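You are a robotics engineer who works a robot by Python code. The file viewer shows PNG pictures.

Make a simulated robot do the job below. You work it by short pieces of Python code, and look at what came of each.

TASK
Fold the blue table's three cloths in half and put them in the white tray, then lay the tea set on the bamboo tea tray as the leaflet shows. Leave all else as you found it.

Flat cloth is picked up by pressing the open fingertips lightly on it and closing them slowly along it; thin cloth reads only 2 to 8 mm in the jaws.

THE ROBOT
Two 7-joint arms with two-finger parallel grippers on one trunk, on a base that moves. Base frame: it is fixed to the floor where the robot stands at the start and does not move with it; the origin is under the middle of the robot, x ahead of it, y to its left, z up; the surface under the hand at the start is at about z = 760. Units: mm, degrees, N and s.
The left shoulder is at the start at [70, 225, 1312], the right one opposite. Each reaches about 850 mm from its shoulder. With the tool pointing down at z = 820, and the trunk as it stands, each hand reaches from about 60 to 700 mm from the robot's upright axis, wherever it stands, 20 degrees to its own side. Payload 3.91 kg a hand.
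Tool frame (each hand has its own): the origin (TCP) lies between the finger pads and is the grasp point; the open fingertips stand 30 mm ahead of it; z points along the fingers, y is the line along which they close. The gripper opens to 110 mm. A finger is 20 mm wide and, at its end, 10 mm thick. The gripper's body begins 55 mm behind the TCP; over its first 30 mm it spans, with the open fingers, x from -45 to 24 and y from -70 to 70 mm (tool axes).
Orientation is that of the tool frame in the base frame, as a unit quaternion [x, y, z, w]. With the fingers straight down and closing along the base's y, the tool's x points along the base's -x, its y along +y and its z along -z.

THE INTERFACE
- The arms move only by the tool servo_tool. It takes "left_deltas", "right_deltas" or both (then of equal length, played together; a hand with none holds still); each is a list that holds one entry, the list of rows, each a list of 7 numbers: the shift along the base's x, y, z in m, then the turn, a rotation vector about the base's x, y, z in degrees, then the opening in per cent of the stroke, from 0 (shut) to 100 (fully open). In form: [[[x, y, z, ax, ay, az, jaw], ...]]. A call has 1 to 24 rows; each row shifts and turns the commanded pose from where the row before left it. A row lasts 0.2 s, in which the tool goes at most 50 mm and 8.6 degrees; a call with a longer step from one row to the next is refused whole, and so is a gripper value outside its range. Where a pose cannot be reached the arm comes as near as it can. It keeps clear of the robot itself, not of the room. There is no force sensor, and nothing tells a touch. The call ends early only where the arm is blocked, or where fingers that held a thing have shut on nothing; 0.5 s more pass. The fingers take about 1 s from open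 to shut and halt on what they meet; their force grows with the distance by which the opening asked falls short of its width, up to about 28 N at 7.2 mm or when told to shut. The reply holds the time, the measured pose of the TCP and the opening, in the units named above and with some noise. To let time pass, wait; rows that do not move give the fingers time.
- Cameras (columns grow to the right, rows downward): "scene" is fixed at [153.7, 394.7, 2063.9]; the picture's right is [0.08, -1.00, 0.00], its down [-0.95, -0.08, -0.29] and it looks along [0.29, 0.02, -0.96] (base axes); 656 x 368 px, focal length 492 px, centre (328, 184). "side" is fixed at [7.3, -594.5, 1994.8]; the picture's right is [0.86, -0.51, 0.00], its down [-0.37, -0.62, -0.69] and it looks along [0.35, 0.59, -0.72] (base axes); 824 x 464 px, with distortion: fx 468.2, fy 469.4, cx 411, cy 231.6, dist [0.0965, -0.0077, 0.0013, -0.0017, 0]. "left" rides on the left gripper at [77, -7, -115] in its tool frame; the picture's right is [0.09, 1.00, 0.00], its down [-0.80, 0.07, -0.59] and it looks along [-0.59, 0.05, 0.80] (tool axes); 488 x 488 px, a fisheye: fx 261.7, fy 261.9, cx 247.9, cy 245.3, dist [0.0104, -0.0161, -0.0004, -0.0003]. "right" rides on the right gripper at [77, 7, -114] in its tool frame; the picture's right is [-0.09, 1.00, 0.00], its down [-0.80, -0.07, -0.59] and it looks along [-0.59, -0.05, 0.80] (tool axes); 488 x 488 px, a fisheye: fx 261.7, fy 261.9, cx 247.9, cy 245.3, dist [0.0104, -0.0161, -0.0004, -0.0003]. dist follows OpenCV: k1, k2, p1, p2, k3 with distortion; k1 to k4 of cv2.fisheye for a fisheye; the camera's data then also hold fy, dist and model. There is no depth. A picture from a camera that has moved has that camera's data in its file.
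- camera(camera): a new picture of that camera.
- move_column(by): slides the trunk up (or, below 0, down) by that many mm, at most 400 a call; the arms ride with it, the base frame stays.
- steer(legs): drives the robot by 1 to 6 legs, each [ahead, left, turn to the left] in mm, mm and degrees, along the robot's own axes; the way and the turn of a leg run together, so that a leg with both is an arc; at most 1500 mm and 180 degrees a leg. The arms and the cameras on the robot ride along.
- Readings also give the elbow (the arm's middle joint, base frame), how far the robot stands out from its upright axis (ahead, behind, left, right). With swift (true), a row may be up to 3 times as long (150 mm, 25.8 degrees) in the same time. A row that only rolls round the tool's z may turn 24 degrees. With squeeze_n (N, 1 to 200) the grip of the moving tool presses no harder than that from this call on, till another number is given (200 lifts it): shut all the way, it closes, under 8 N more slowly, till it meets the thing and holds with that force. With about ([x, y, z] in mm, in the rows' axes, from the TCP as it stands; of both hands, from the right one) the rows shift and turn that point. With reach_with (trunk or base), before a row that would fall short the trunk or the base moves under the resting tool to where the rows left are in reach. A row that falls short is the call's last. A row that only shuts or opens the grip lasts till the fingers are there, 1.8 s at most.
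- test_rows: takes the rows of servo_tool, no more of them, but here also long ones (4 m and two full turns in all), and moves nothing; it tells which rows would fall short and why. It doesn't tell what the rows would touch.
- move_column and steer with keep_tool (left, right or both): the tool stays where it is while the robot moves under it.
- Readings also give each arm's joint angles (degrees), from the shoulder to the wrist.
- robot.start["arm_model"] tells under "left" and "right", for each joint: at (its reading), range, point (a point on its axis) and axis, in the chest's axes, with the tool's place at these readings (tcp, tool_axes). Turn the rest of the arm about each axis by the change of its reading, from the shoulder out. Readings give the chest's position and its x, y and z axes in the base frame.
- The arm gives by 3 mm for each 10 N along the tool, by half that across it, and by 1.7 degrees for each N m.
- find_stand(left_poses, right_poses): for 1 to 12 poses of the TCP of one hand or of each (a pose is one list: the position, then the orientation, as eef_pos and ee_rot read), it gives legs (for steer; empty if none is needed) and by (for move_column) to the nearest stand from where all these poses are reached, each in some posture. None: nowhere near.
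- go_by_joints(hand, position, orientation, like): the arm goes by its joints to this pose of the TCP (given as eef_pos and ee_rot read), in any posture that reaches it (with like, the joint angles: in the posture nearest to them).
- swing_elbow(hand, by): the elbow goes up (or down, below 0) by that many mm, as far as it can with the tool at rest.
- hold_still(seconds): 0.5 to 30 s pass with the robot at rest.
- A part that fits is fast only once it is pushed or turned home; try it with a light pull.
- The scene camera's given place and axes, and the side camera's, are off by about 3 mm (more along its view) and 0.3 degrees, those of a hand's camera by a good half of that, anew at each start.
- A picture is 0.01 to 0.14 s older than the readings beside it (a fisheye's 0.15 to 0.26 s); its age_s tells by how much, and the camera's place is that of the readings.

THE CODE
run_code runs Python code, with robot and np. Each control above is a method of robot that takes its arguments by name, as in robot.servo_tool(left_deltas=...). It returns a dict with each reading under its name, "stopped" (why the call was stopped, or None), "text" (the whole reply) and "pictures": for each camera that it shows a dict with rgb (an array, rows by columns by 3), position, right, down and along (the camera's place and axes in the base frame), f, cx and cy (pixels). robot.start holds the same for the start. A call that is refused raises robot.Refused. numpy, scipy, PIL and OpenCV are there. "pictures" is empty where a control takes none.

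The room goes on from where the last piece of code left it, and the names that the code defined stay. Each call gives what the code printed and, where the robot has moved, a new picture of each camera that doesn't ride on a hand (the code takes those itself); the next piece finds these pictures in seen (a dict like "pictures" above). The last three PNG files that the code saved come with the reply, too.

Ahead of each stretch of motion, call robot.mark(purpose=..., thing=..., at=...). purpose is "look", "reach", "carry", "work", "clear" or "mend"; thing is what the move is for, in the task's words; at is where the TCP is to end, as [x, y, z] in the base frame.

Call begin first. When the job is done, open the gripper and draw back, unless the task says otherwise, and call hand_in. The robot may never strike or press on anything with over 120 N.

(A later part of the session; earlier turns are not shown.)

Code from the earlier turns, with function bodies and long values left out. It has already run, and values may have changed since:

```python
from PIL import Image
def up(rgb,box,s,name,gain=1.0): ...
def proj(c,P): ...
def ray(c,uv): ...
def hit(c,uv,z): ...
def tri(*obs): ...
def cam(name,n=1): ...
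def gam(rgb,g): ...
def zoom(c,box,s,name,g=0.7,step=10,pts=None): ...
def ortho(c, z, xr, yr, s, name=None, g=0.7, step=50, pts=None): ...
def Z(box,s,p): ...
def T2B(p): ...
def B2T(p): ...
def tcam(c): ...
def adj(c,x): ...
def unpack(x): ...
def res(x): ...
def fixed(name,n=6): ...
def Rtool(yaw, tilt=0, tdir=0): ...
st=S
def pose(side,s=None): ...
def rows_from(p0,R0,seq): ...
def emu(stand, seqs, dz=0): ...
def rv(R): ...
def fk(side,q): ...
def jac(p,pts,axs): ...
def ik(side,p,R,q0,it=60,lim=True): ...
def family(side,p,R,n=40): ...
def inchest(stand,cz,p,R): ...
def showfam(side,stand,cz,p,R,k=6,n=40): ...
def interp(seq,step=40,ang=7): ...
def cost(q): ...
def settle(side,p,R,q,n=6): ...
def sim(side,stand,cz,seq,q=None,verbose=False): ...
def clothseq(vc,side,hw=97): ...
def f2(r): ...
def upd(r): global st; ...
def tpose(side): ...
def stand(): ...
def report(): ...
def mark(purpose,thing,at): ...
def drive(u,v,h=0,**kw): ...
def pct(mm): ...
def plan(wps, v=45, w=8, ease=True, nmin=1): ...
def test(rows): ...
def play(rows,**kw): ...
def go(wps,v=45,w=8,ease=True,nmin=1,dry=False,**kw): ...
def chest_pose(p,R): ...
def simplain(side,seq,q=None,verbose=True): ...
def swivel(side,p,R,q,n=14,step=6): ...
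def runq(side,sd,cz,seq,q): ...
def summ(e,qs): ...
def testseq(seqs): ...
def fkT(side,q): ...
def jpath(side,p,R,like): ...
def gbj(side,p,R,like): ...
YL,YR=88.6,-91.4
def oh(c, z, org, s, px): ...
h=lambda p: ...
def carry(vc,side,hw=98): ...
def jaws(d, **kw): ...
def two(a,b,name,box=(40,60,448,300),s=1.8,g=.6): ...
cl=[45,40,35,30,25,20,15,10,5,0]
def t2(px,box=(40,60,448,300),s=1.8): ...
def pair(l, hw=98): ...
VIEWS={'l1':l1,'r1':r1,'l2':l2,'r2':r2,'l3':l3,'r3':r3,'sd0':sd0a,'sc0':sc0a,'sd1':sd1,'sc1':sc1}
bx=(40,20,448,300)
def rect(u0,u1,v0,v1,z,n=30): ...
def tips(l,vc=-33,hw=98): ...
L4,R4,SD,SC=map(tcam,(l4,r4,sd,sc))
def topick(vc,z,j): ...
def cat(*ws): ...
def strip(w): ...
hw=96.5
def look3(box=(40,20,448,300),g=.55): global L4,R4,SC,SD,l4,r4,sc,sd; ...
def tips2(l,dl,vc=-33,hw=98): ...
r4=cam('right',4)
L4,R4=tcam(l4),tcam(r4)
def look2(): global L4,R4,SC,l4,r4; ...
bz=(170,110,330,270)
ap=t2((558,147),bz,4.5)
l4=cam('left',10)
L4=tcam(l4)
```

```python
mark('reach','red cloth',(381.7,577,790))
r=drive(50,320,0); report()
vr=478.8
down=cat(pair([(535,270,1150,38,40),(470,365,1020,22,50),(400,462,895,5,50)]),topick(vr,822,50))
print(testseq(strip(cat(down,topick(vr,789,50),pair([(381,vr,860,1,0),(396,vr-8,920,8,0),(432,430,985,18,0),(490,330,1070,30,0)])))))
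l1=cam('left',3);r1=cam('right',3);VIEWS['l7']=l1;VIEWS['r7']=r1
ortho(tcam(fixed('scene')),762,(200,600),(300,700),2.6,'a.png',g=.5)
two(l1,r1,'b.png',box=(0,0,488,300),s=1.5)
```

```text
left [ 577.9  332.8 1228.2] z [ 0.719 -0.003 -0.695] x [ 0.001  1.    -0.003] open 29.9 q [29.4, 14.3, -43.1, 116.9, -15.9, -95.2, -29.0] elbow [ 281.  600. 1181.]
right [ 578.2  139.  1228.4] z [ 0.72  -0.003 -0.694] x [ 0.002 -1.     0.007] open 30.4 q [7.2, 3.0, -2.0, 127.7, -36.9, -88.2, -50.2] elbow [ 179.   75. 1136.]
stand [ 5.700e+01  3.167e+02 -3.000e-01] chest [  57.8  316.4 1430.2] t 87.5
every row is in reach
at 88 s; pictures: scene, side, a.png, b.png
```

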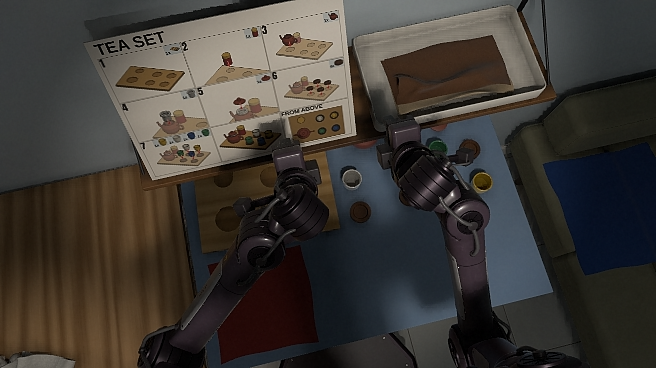

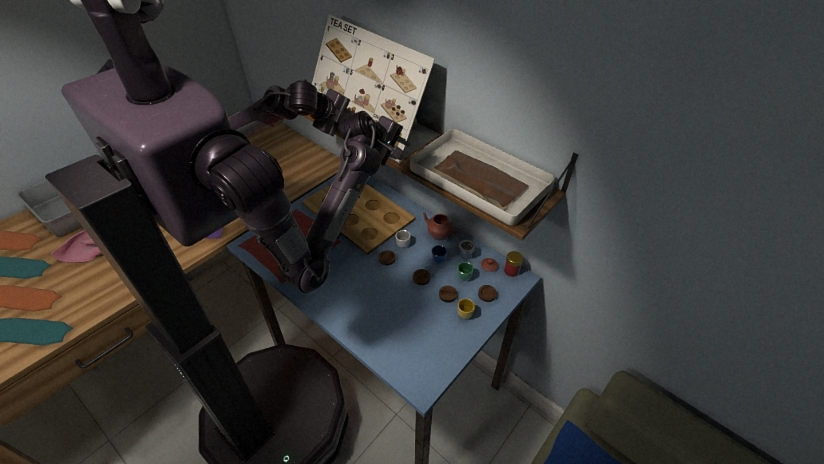

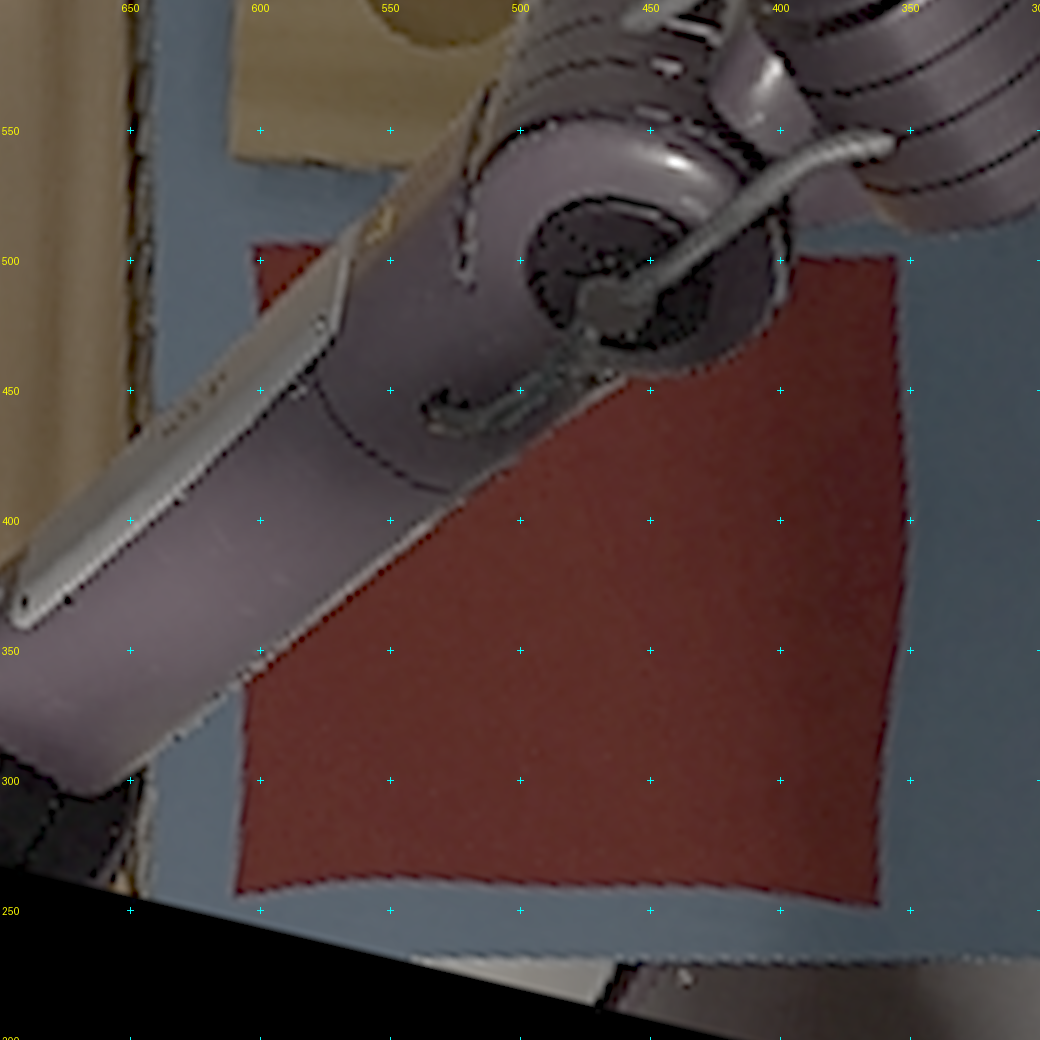

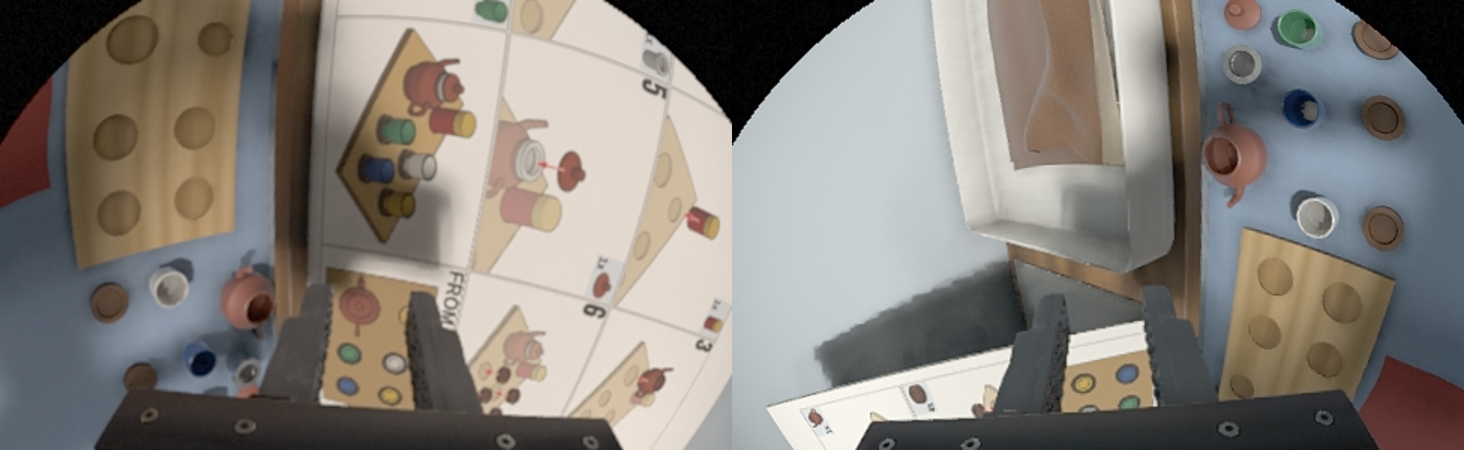

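```python
lf=cam('left',8)
im=Image.fromarray(gam(lf['rgb'],.9)).crop((200,0,488,290)).resize((1152,1160),Image.BICUBIC).rotate(90,expand=True); im.save('b.png')
mark('reach','red cloth',(381.7,577,815))
down=cat(pair([(535,270,1150,38,40),(470,365,1020,22,50),(400,462,895,5,50)]),topick(vr,815,50))
print(go(down,v=[45,45,45,35])); report()
l3=cam('left',2);r3=cam('right',2);two(l3,r3,'a.png')
```

```text
True
left [382.2 575.3 815.5] z [ 0.003 -0.    -1.   ] x [ 0.023  1.    -0.   ] open 51.3 q [-17.5, 10.4, 1.9, 88.6, -29.4, -68.4, -62.1] elbow [  55.  595. 1143.]
right [376.8 379.7 814.2] z [-0.    -0.003 -1.   ] x [-0.03  -1.     0.003] open 48.3 q [8.7, -0.8, -52.7, 66.1, -19.6, -70.9, -17.5] elbow [ 179.  110. 1136.]
stand [ 5.700e+01  3.167e+02 -3.000e-01] chest [  55.9  317.1 1430.2] t 91.4
at 91 s; pictures: scene, side, b.png, a.png
```

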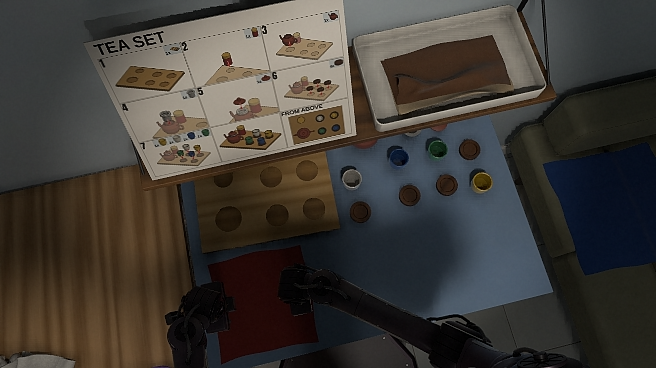

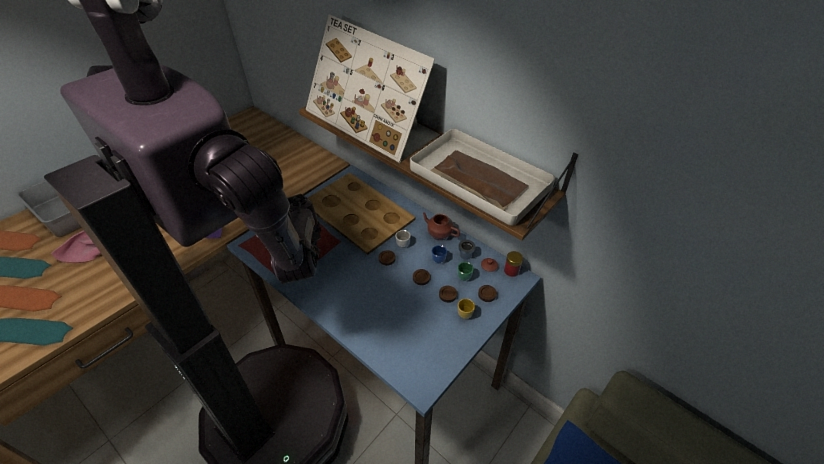

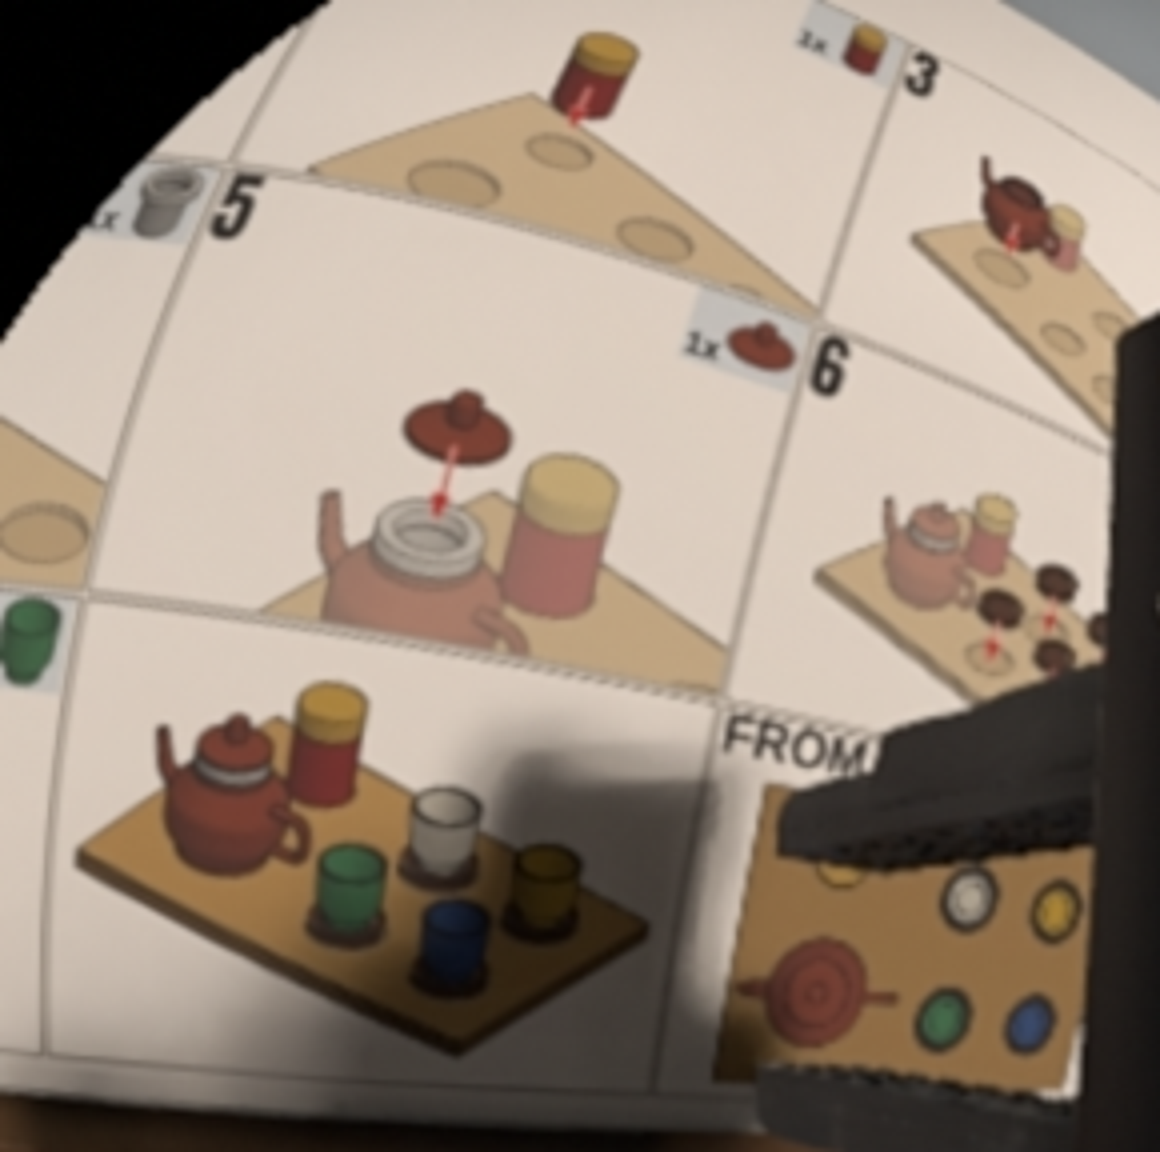

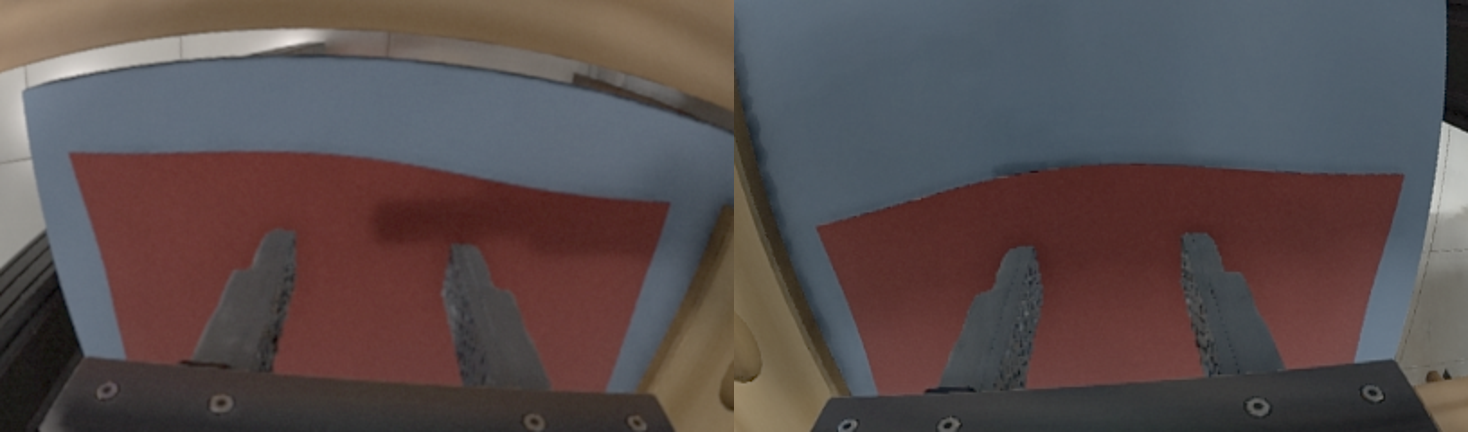

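```python
L3,R3=tcam(l3),tcam(r3)
cL=[hit(L3,t2(p),761.5).round(1) for p in[(69,152),(670,203)]];cR=[hit(R3,t2(p),761.5).round(1) for p in[(1404,174),(816,227)]]
print(cL,cR)
mL=(cL[0]+cL[1])/2; mR=(cR[0]+cR[1])/2
assert abs(mL[0]-381.5)<4 and abs(mR[0]-375.5)<4 and abs(mL[1]-607)<5 and abs(mR[1]-358)<5
mark('reach','red cloth',(381.5,577,790))
print(go({'left':[((mL[0],mL[1]-30.5,788.6),Rtool(YL),50)],'right':[((mR[0]+1,mR[1]+23,788.6),Rtool(YR),50)]},v=11)); report()
mark('work','red cloth',(381.5,577,790))
print(jaws({'left':cl,'right':cl})); report()
l3=cam('left',2);r3=cam('right',2);two(l3,r3,'a.png')
```

```text
[array([254.6, 611.5, 761.5]), array([507.4, 604.3, 761.5])] [array([252.9, 358.8, 761.5]), array([501.9, 353. , 761.5])]
True
left [381.8 577.4 791.5] z [ 0.001  0.006 -1.   ] x [0.023 1.    0.006] open 50.1 q [-15.5, 11.4, -0.5, 82.8, -25.3, -64.7, -64.3] elbow [  65.  599. 1142.]
right [378.9 378.3 791.2] z [ 0.     0.003 -1.   ] x [-0.019 -1.    -0.003] open 48.3 q [10.8, -2.3, -53.9, 59.1, -18.4, -66.2, -18.6] elbow [ 190.  118. 1139.]
stand [ 5.690e+01  3.166e+02 -3.000e-01] chest [  53.9  315.8 1430.4] t 93.0
True
left [382.1 577.5 791.5] z [-0.001  0.002 -1.   ] x [0.025 1.    0.002] open 2.3 q [-15.4, 11.3, -0.3, 82.8, -25.8, -64.9, -64.3] elbow [  65.  599. 1142.]
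right [379.4 379.9 791.3] z [ 0.003  0.002 -1.   ] x [-0.018 -1.    -0.002] open 2.3 q [10.8, -2.3, -54.2, 59.2, -18.3, -66.0, -18.6] elbow [ 190.  118. 1139.]
stand [ 5.700e+01  3.167e+02 -3.000e-01] chest [  54.5  316.3 1430.3] t 98.4
at 98 s; pictures: scene, side, a.png
```

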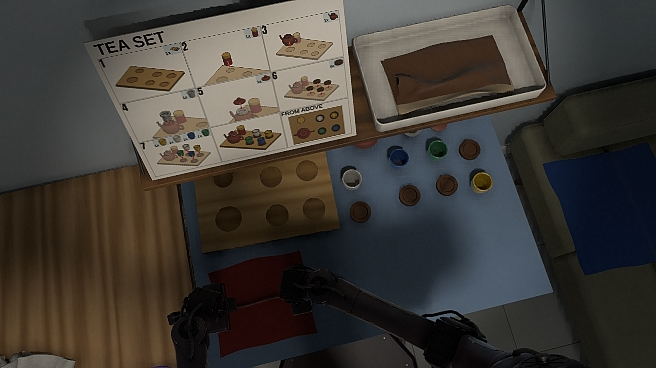

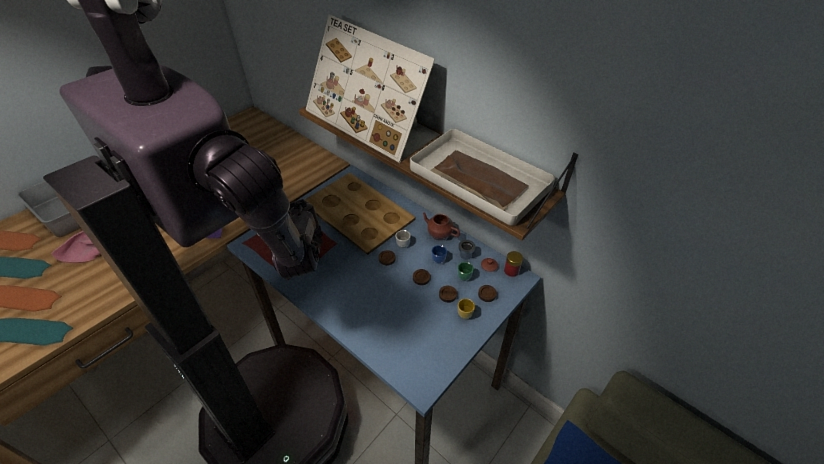

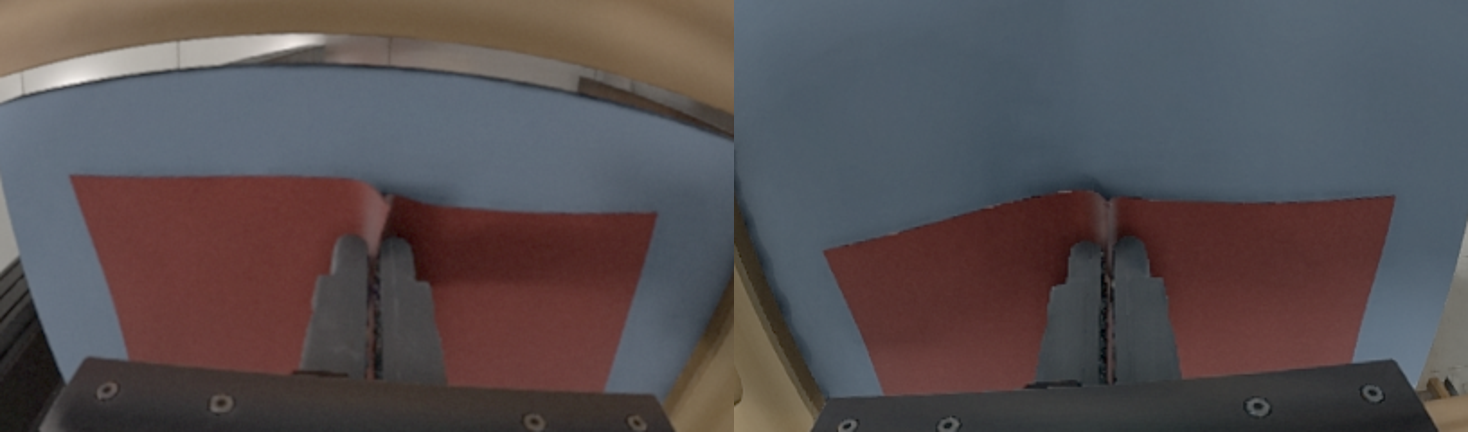

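```python
hw=98.5
mark('work','red cloth',(470,470,1045))
print(go(pair([(381,vr,860,1,0),(394,vr-6,920,7,0),(425,450,985,17,0),(475,380,1055,27,0)],hw),v=[25,25,32,35])); report()
l3=cam('left',2);r3=cam('right',2);two(l3,r3,'a.png',g=.5);VIEWS['l8']=l3;VIEWS['r8']=r3
assert st['left_opening']>1.5 and st['right_opening']>1.5
mark('carry','red cloth',(772,65,1292))
r=drive(52,60,0); report()
l3=cam('left',2);r3=cam('right',2);two(l3,r3,'b.png',g=.5);VIEWS['l9']=l3;VIEWS['r9']=r3
```

```text
True
left [ 473.5  478.2 1051.6] z [ 0.452 -0.001 -0.892] x [ 0.     1.    -0.001] open 2.3 q [-14.7, 16.8, -12.1, 125.4, -24.9, -80.3, -44.9] elbow [  70.  624. 1147.]
right [ 474.6  280.1 1052.7] z [ 0.449  0.001 -0.894] x [-0.    -1.    -0.001] open 2.3 q [7.8, 19.1, -42.5, 115.6, -25.9, -88.6, -18.4] elbow [ 175.    5. 1147.]
stand [ 5.700e+01  3.167e+02 -3.000e-01] chest [  56.   316.4 1430.3] t 101.4
left [ 468.5  223.6 1051.6] z [ 0.453  0.003 -0.892] x [-0.004  1.     0.001] open 2.3 q [-14.7, 16.9, -12.1, 125.4, -24.9, -80.3, -44.9] elbow [  64.  367. 1147.]
right [ 470.8   25.5 1052.5] z [ 0.449  0.005 -0.893] x [ 0.005 -1.    -0.003] open 2.3 q [7.8, 19.1, -42.5, 115.6, -26.0, -88.6, -18.4] elbow [ 173. -251. 1147.]
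stand [50.9 60.1  0.3] chest [  52.1   58.6 1430.3] t 104.6
at 105 s; pictures: scene, side, a.png, b.png
```

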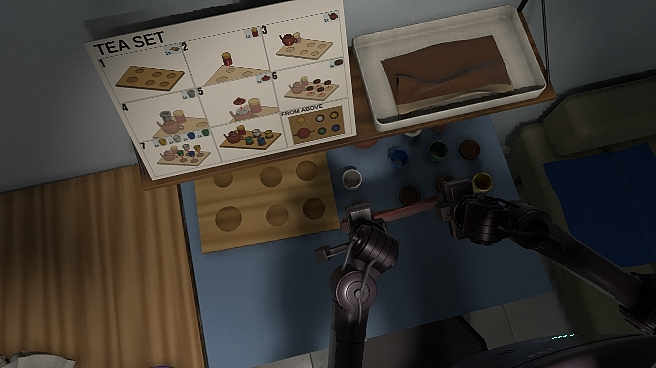

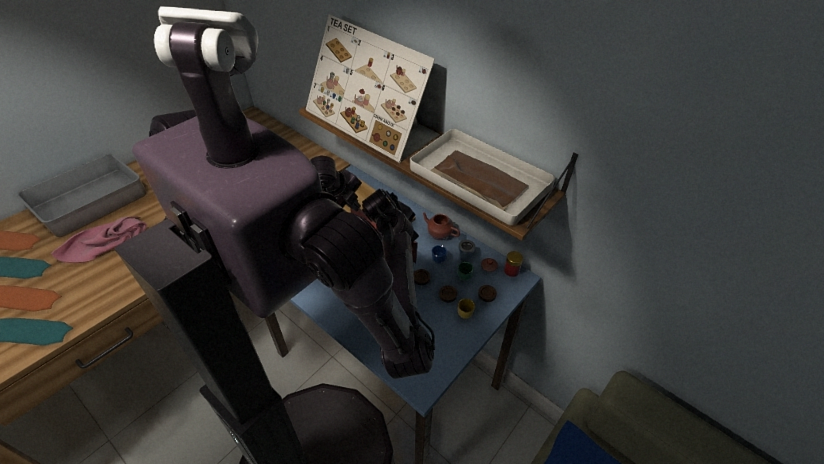

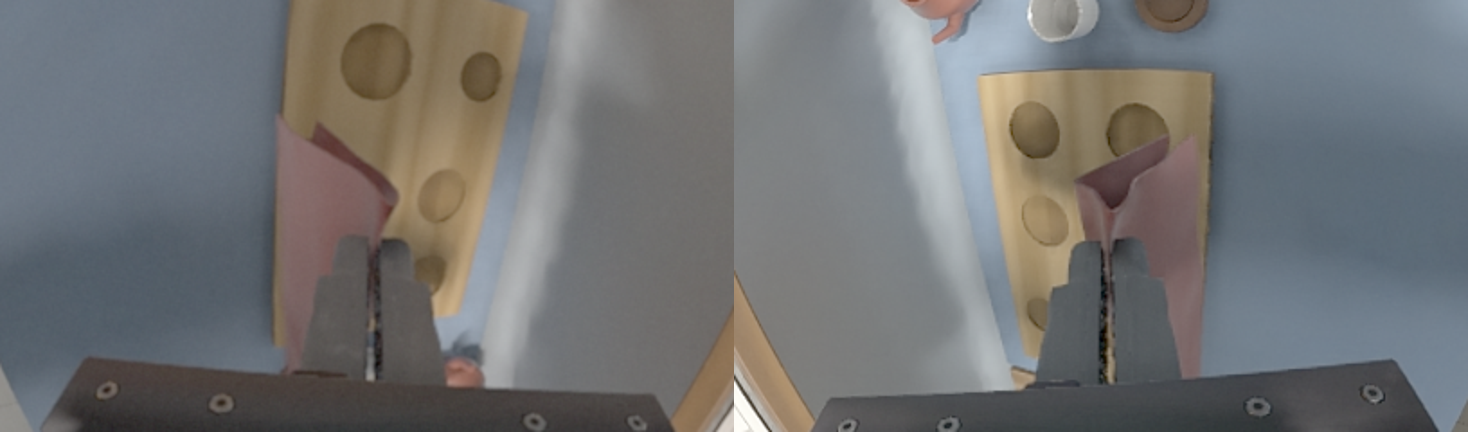

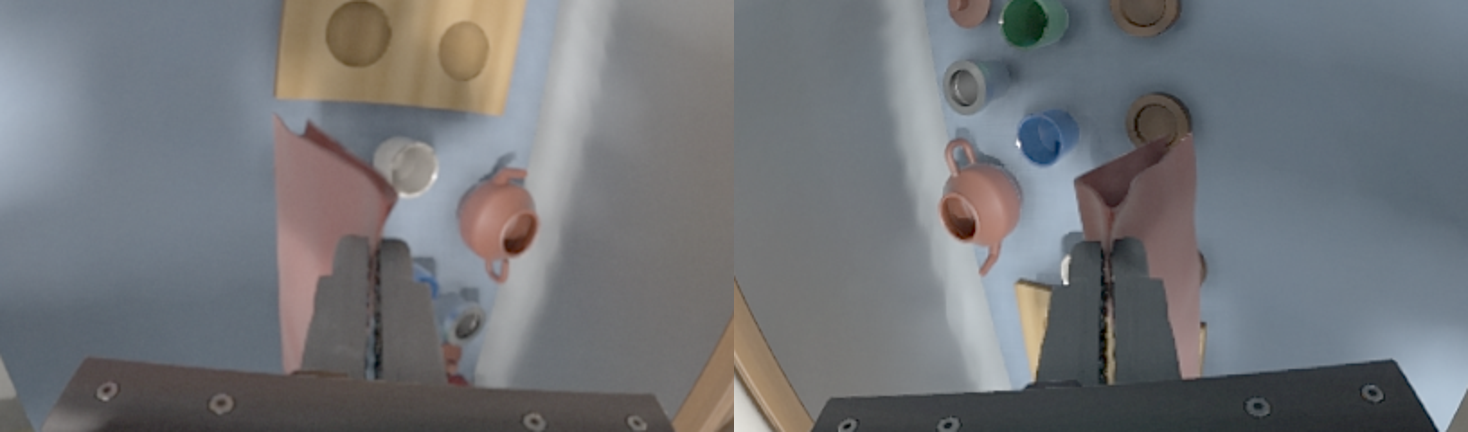

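```python
mark('carry','red cloth',(778,65,1280))
wp=pair([(515,50,1180,42,0),(590,-24,1318,50,0),(690,-33,1324,50,0),(765,-33,1302,50,0),(780,-33,1272,50,0)],hw)
print(go(wp,v=[40,40,40,35,20])); report()
l4=cam('left',2);r4=cam('right',2);two(l4,r4,'c.png',box=bx,g=.5)
mark('carry','red cloth',(672,65,1173))
print(go(tips([(800,1238,50,0),(778,1218,50,0),(747,1192,50,0),(718,1168,50,0),(695,1154,50,0)],hw=hw),v=13)); report()
look2()
```

```text
True
left [ 779.2   66.3 1271.7] z [ 0.768 -0.002 -0.641] x [ 0.     1.    -0.003] open 2.3 q [54.6, 2.3, -37.9, 72.9, -16.9, -74.0, -35.8] elbow [ 372.  285. 1269.]
right [ 779.5 -130.3 1272.3] z [ 0.764  0.001 -0.645] x [ 0.001 -1.    -0.001] open 2.3 q [40.7, 7.4, -8.3, 85.4, -21.2, -73.9, -60.1] elbow [ 328. -200. 1217.]
stand [50.8 60.   0.3] chest [  56.    58.8 1430.2] t 110.0
True
left [ 672.5   65.8 1173.5] z [ 0.76  0.   -0.65] x [-0.001  1.    -0.001] open 2.3 q [40.6, 15.7, -52.5, 94.8, -9.0, -76.6, -27.1] elbow [ 318.  351. 1215.]
right [ 672.1 -131.3 1173.2] z [ 0.768 -0.001 -0.64 ] x [ 0.    -1.     0.002] open 2.3 q [14.9, 16.5, -12.5, 107.3, -15.2, -68.2, -56.1] elbow [ 212. -247. 1156.]
stand [50.8 60.   0.3] chest [  54.5   58.7 1429.9] t 113.4
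at 113 s; pictures: scene, side, c.png, a.png, b.png
```

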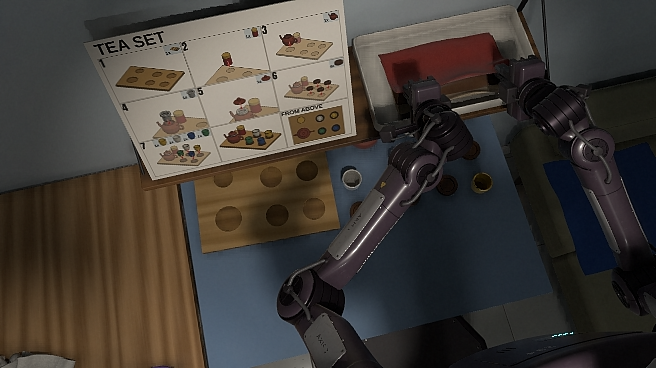

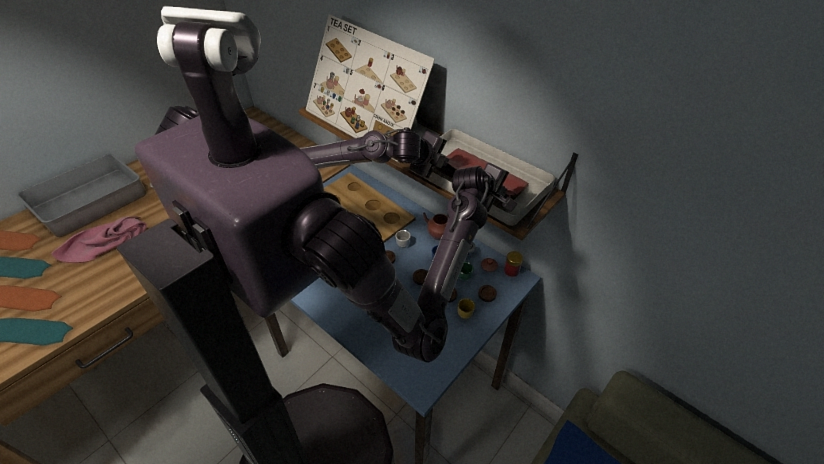

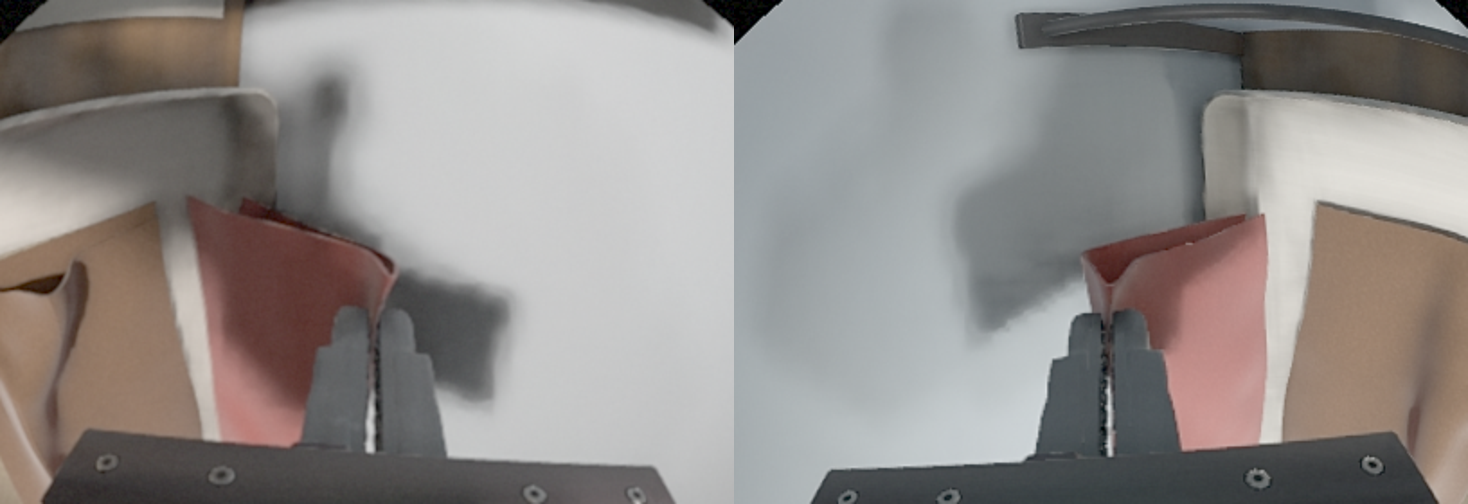

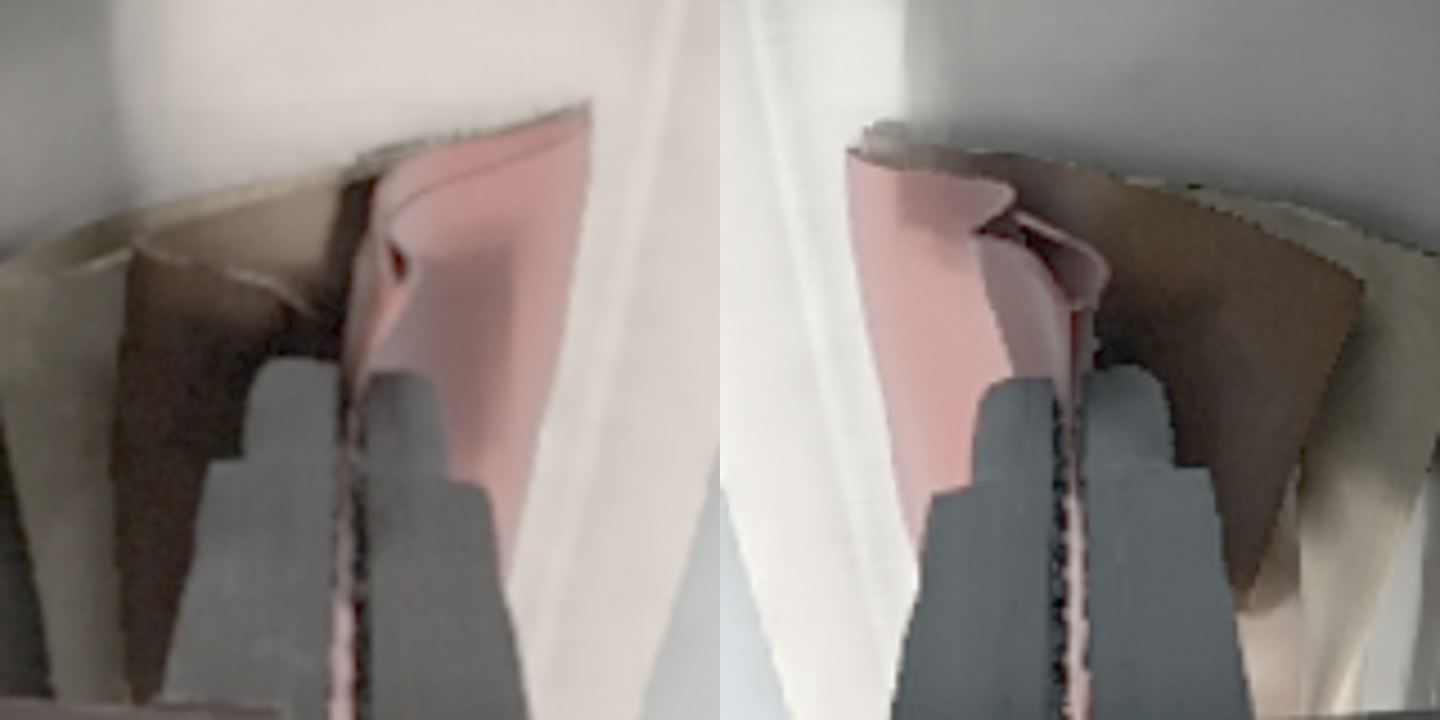

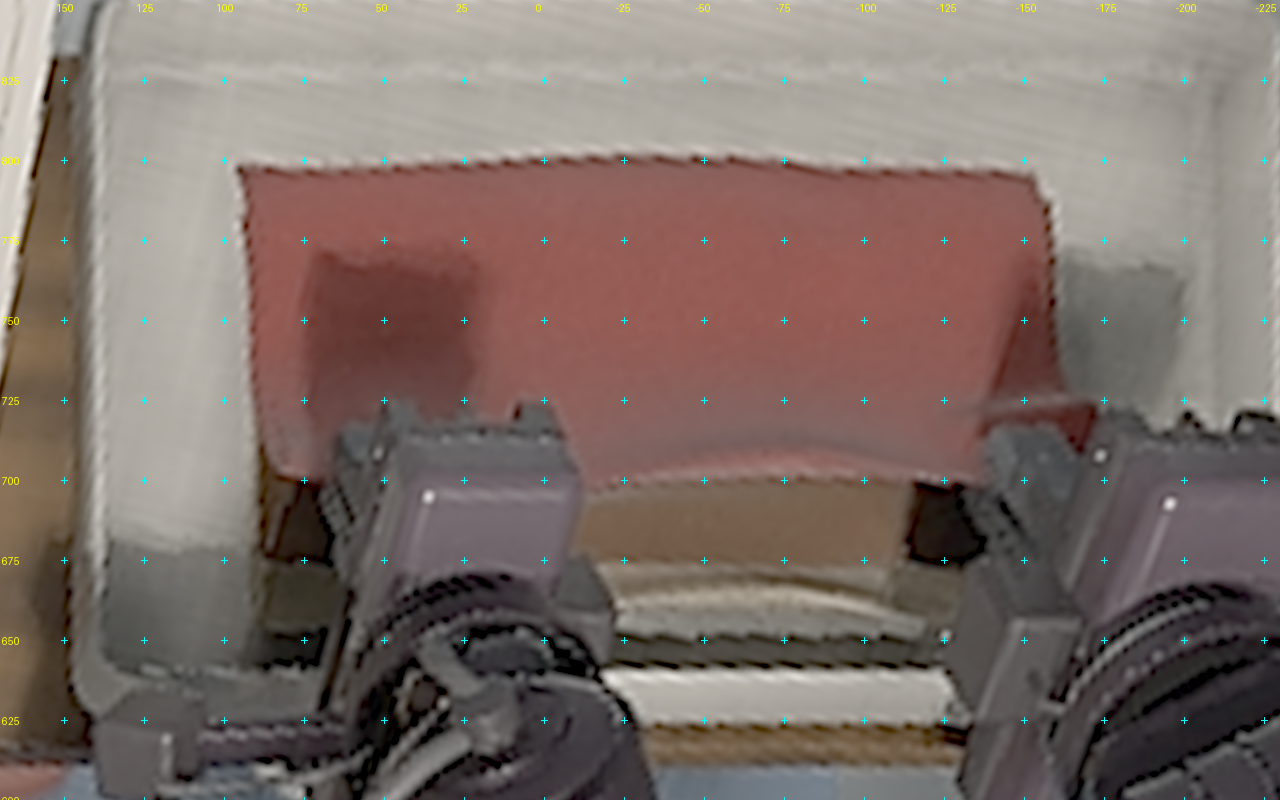

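```python
mark('clear','red cloth',(577,65,1228))
print(go(tips([(689,1155,50,0),(689,1155.5,50,13)],hw=hw),v=[5,.25],ease=False))
print(go(tips([(669,1171,50,13),(637,1196,48,18),(598,1207,46,30)],hw=hw),v=[10,20,25])); report()
look2(); zoom(fixed('side'),(380,70,600,260),5,'c.png',g=.55)
```

```text
True
True
left [ 576.9   65.4 1227.5] z [ 0.716 -0.007 -0.698] x [ 0.004  1.    -0.006] open 29.4 q [31.3, 13.4, -45.6, 115.1, -12.2, -95.1, -30.8] elbow [ 283.  340. 1185.]
right [ 576.8 -131.3 1227. ] z [ 0.72  -0.004 -0.694] x [-0.006 -1.     0.   ] open 29.7 q [5.4, 3.2, -1.4, 128.4, -26.0, -87.1, -60.7] elbow [ 167. -182. 1134.]
stand [50.8 60.   0.3] chest [  54.1   58.9 1429.9] t 117.4
at 117 s; pictures: scene, side, a.png, b.png, c.png
```

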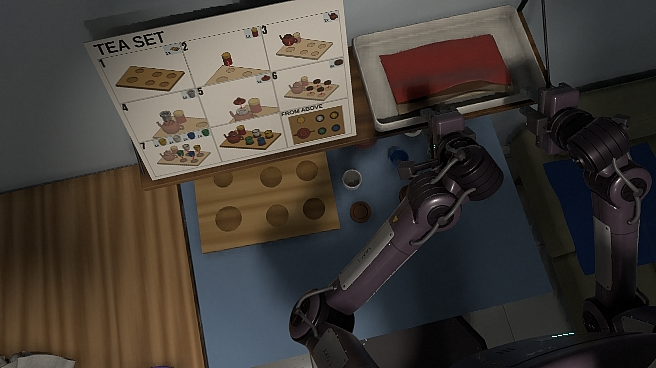

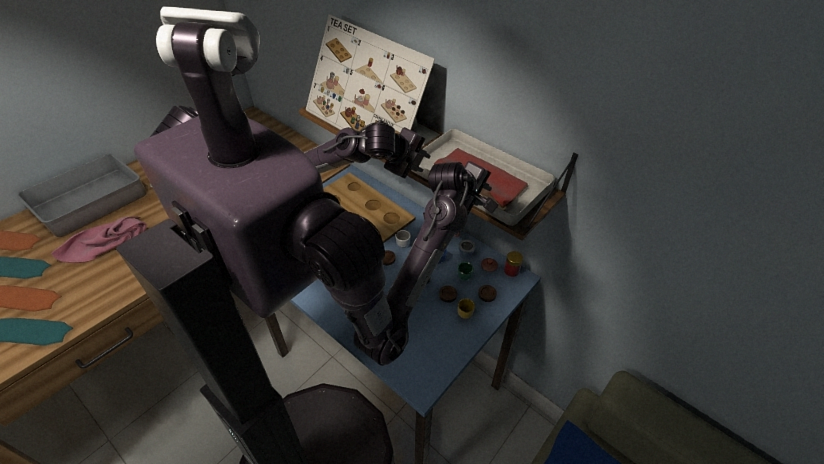

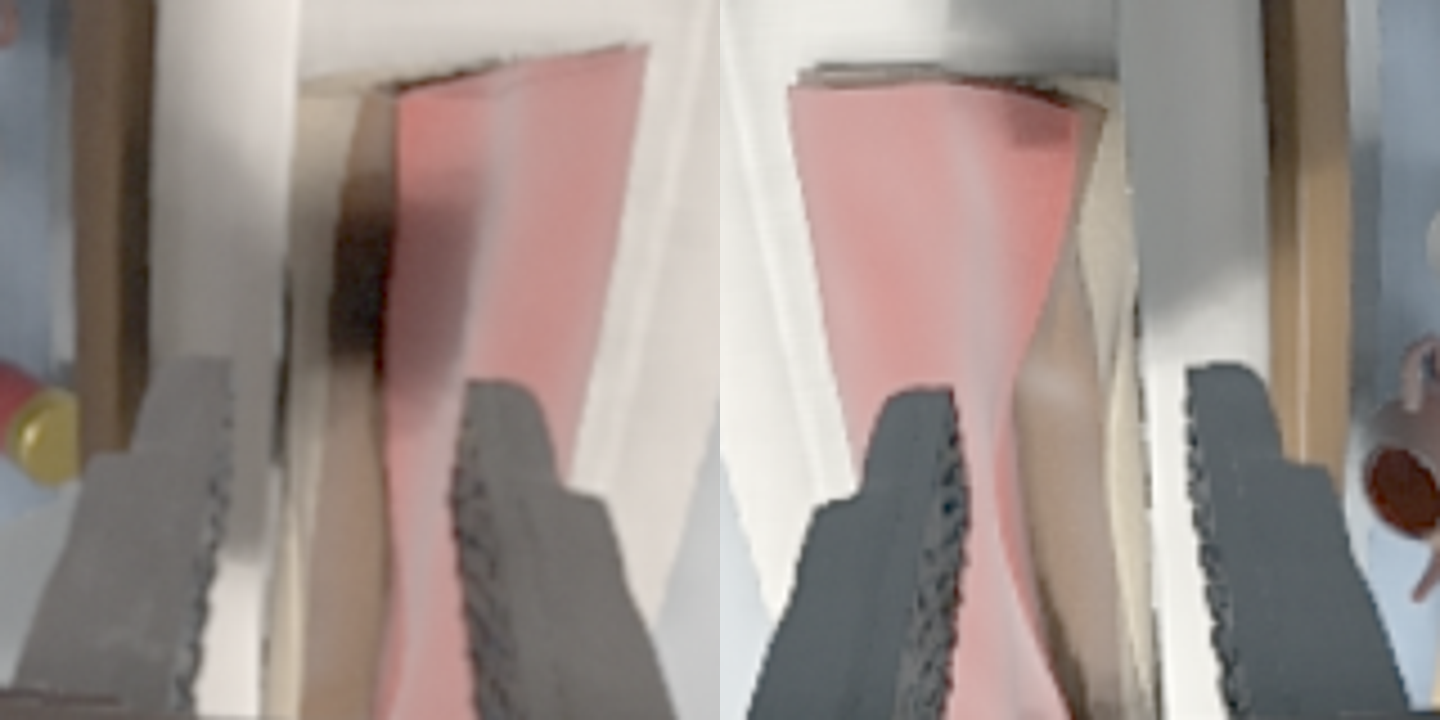

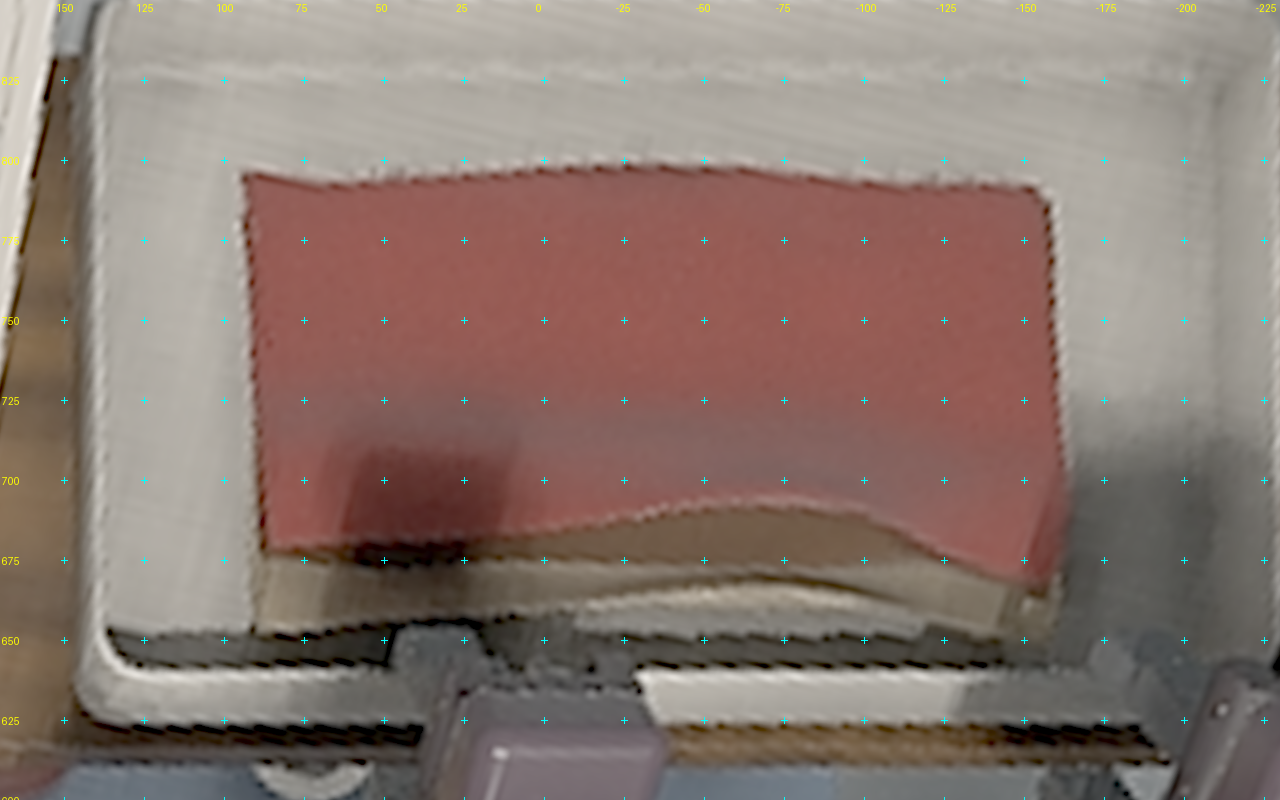

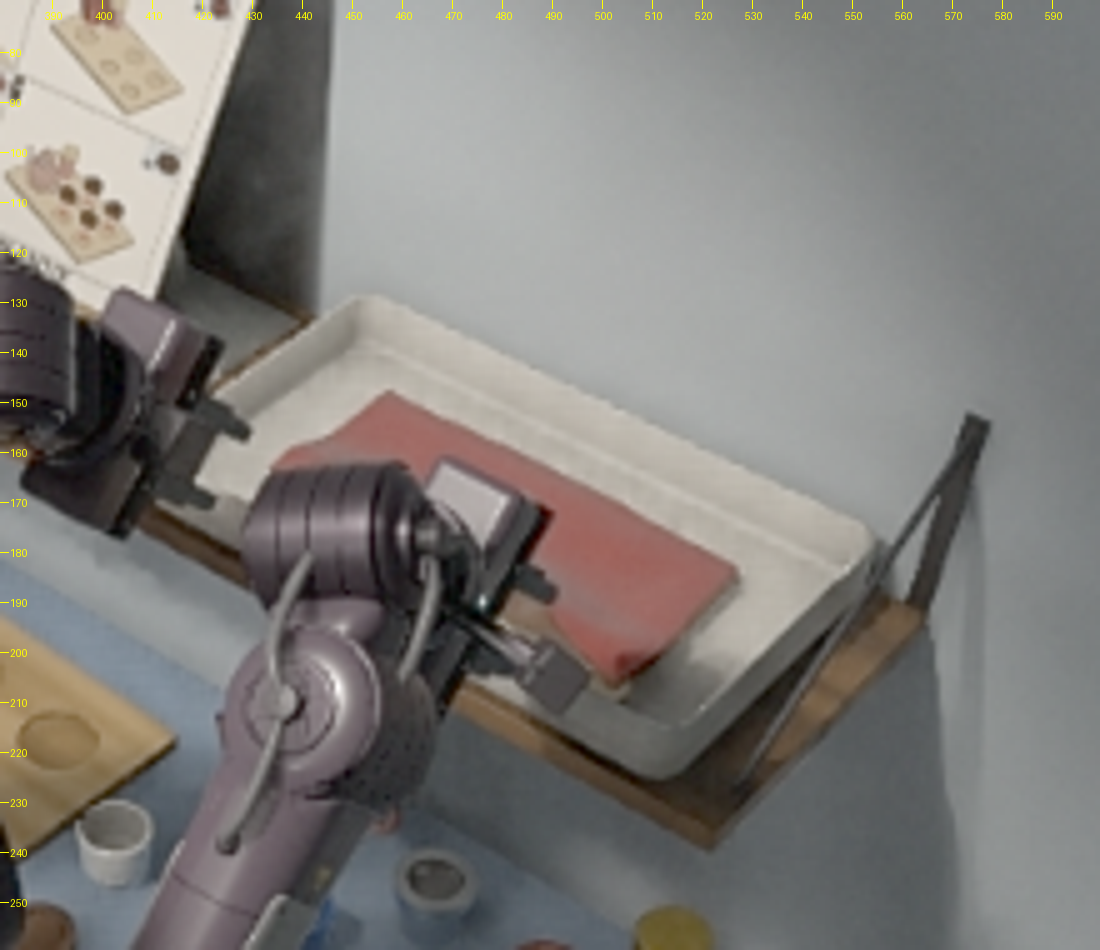

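```python
VIEWS['l10']=l4;VIEWS['r10']=r4
SD=tcam(fixed('side',8))
edge=[(265,548),(400,541),(560,528),(680,508),(770,500),(860,512),(950,560),(1030,586)]
ims=[]
for z in (1140,1150,1160,1170):
    pts=np.array([hit(SC,oh(SC,1130,(850,170),3.2,p),z) for p in edge])
    if z==1150: print(pts.round())
    zoom(R4,(200,110,290,280),4,'t.png',pts=pts,step=0,g=.8); ims.append(np.array(Image.open('t.png')))
Image.fromarray(np.hstack(ims)).save('a.png')
```

```text
[[ 670.   92. 1150.]
 [ 672.   51. 1150.]
 [ 676.    2. 1150.]
 [ 682.  -35. 1150.]
 [ 685.  -62. 1150.]
 [ 681.  -90. 1150.]
 [ 666. -117. 1150.]
 [ 658. -142. 1150.]]
at 117 s; pictures: t.png, a.png
```

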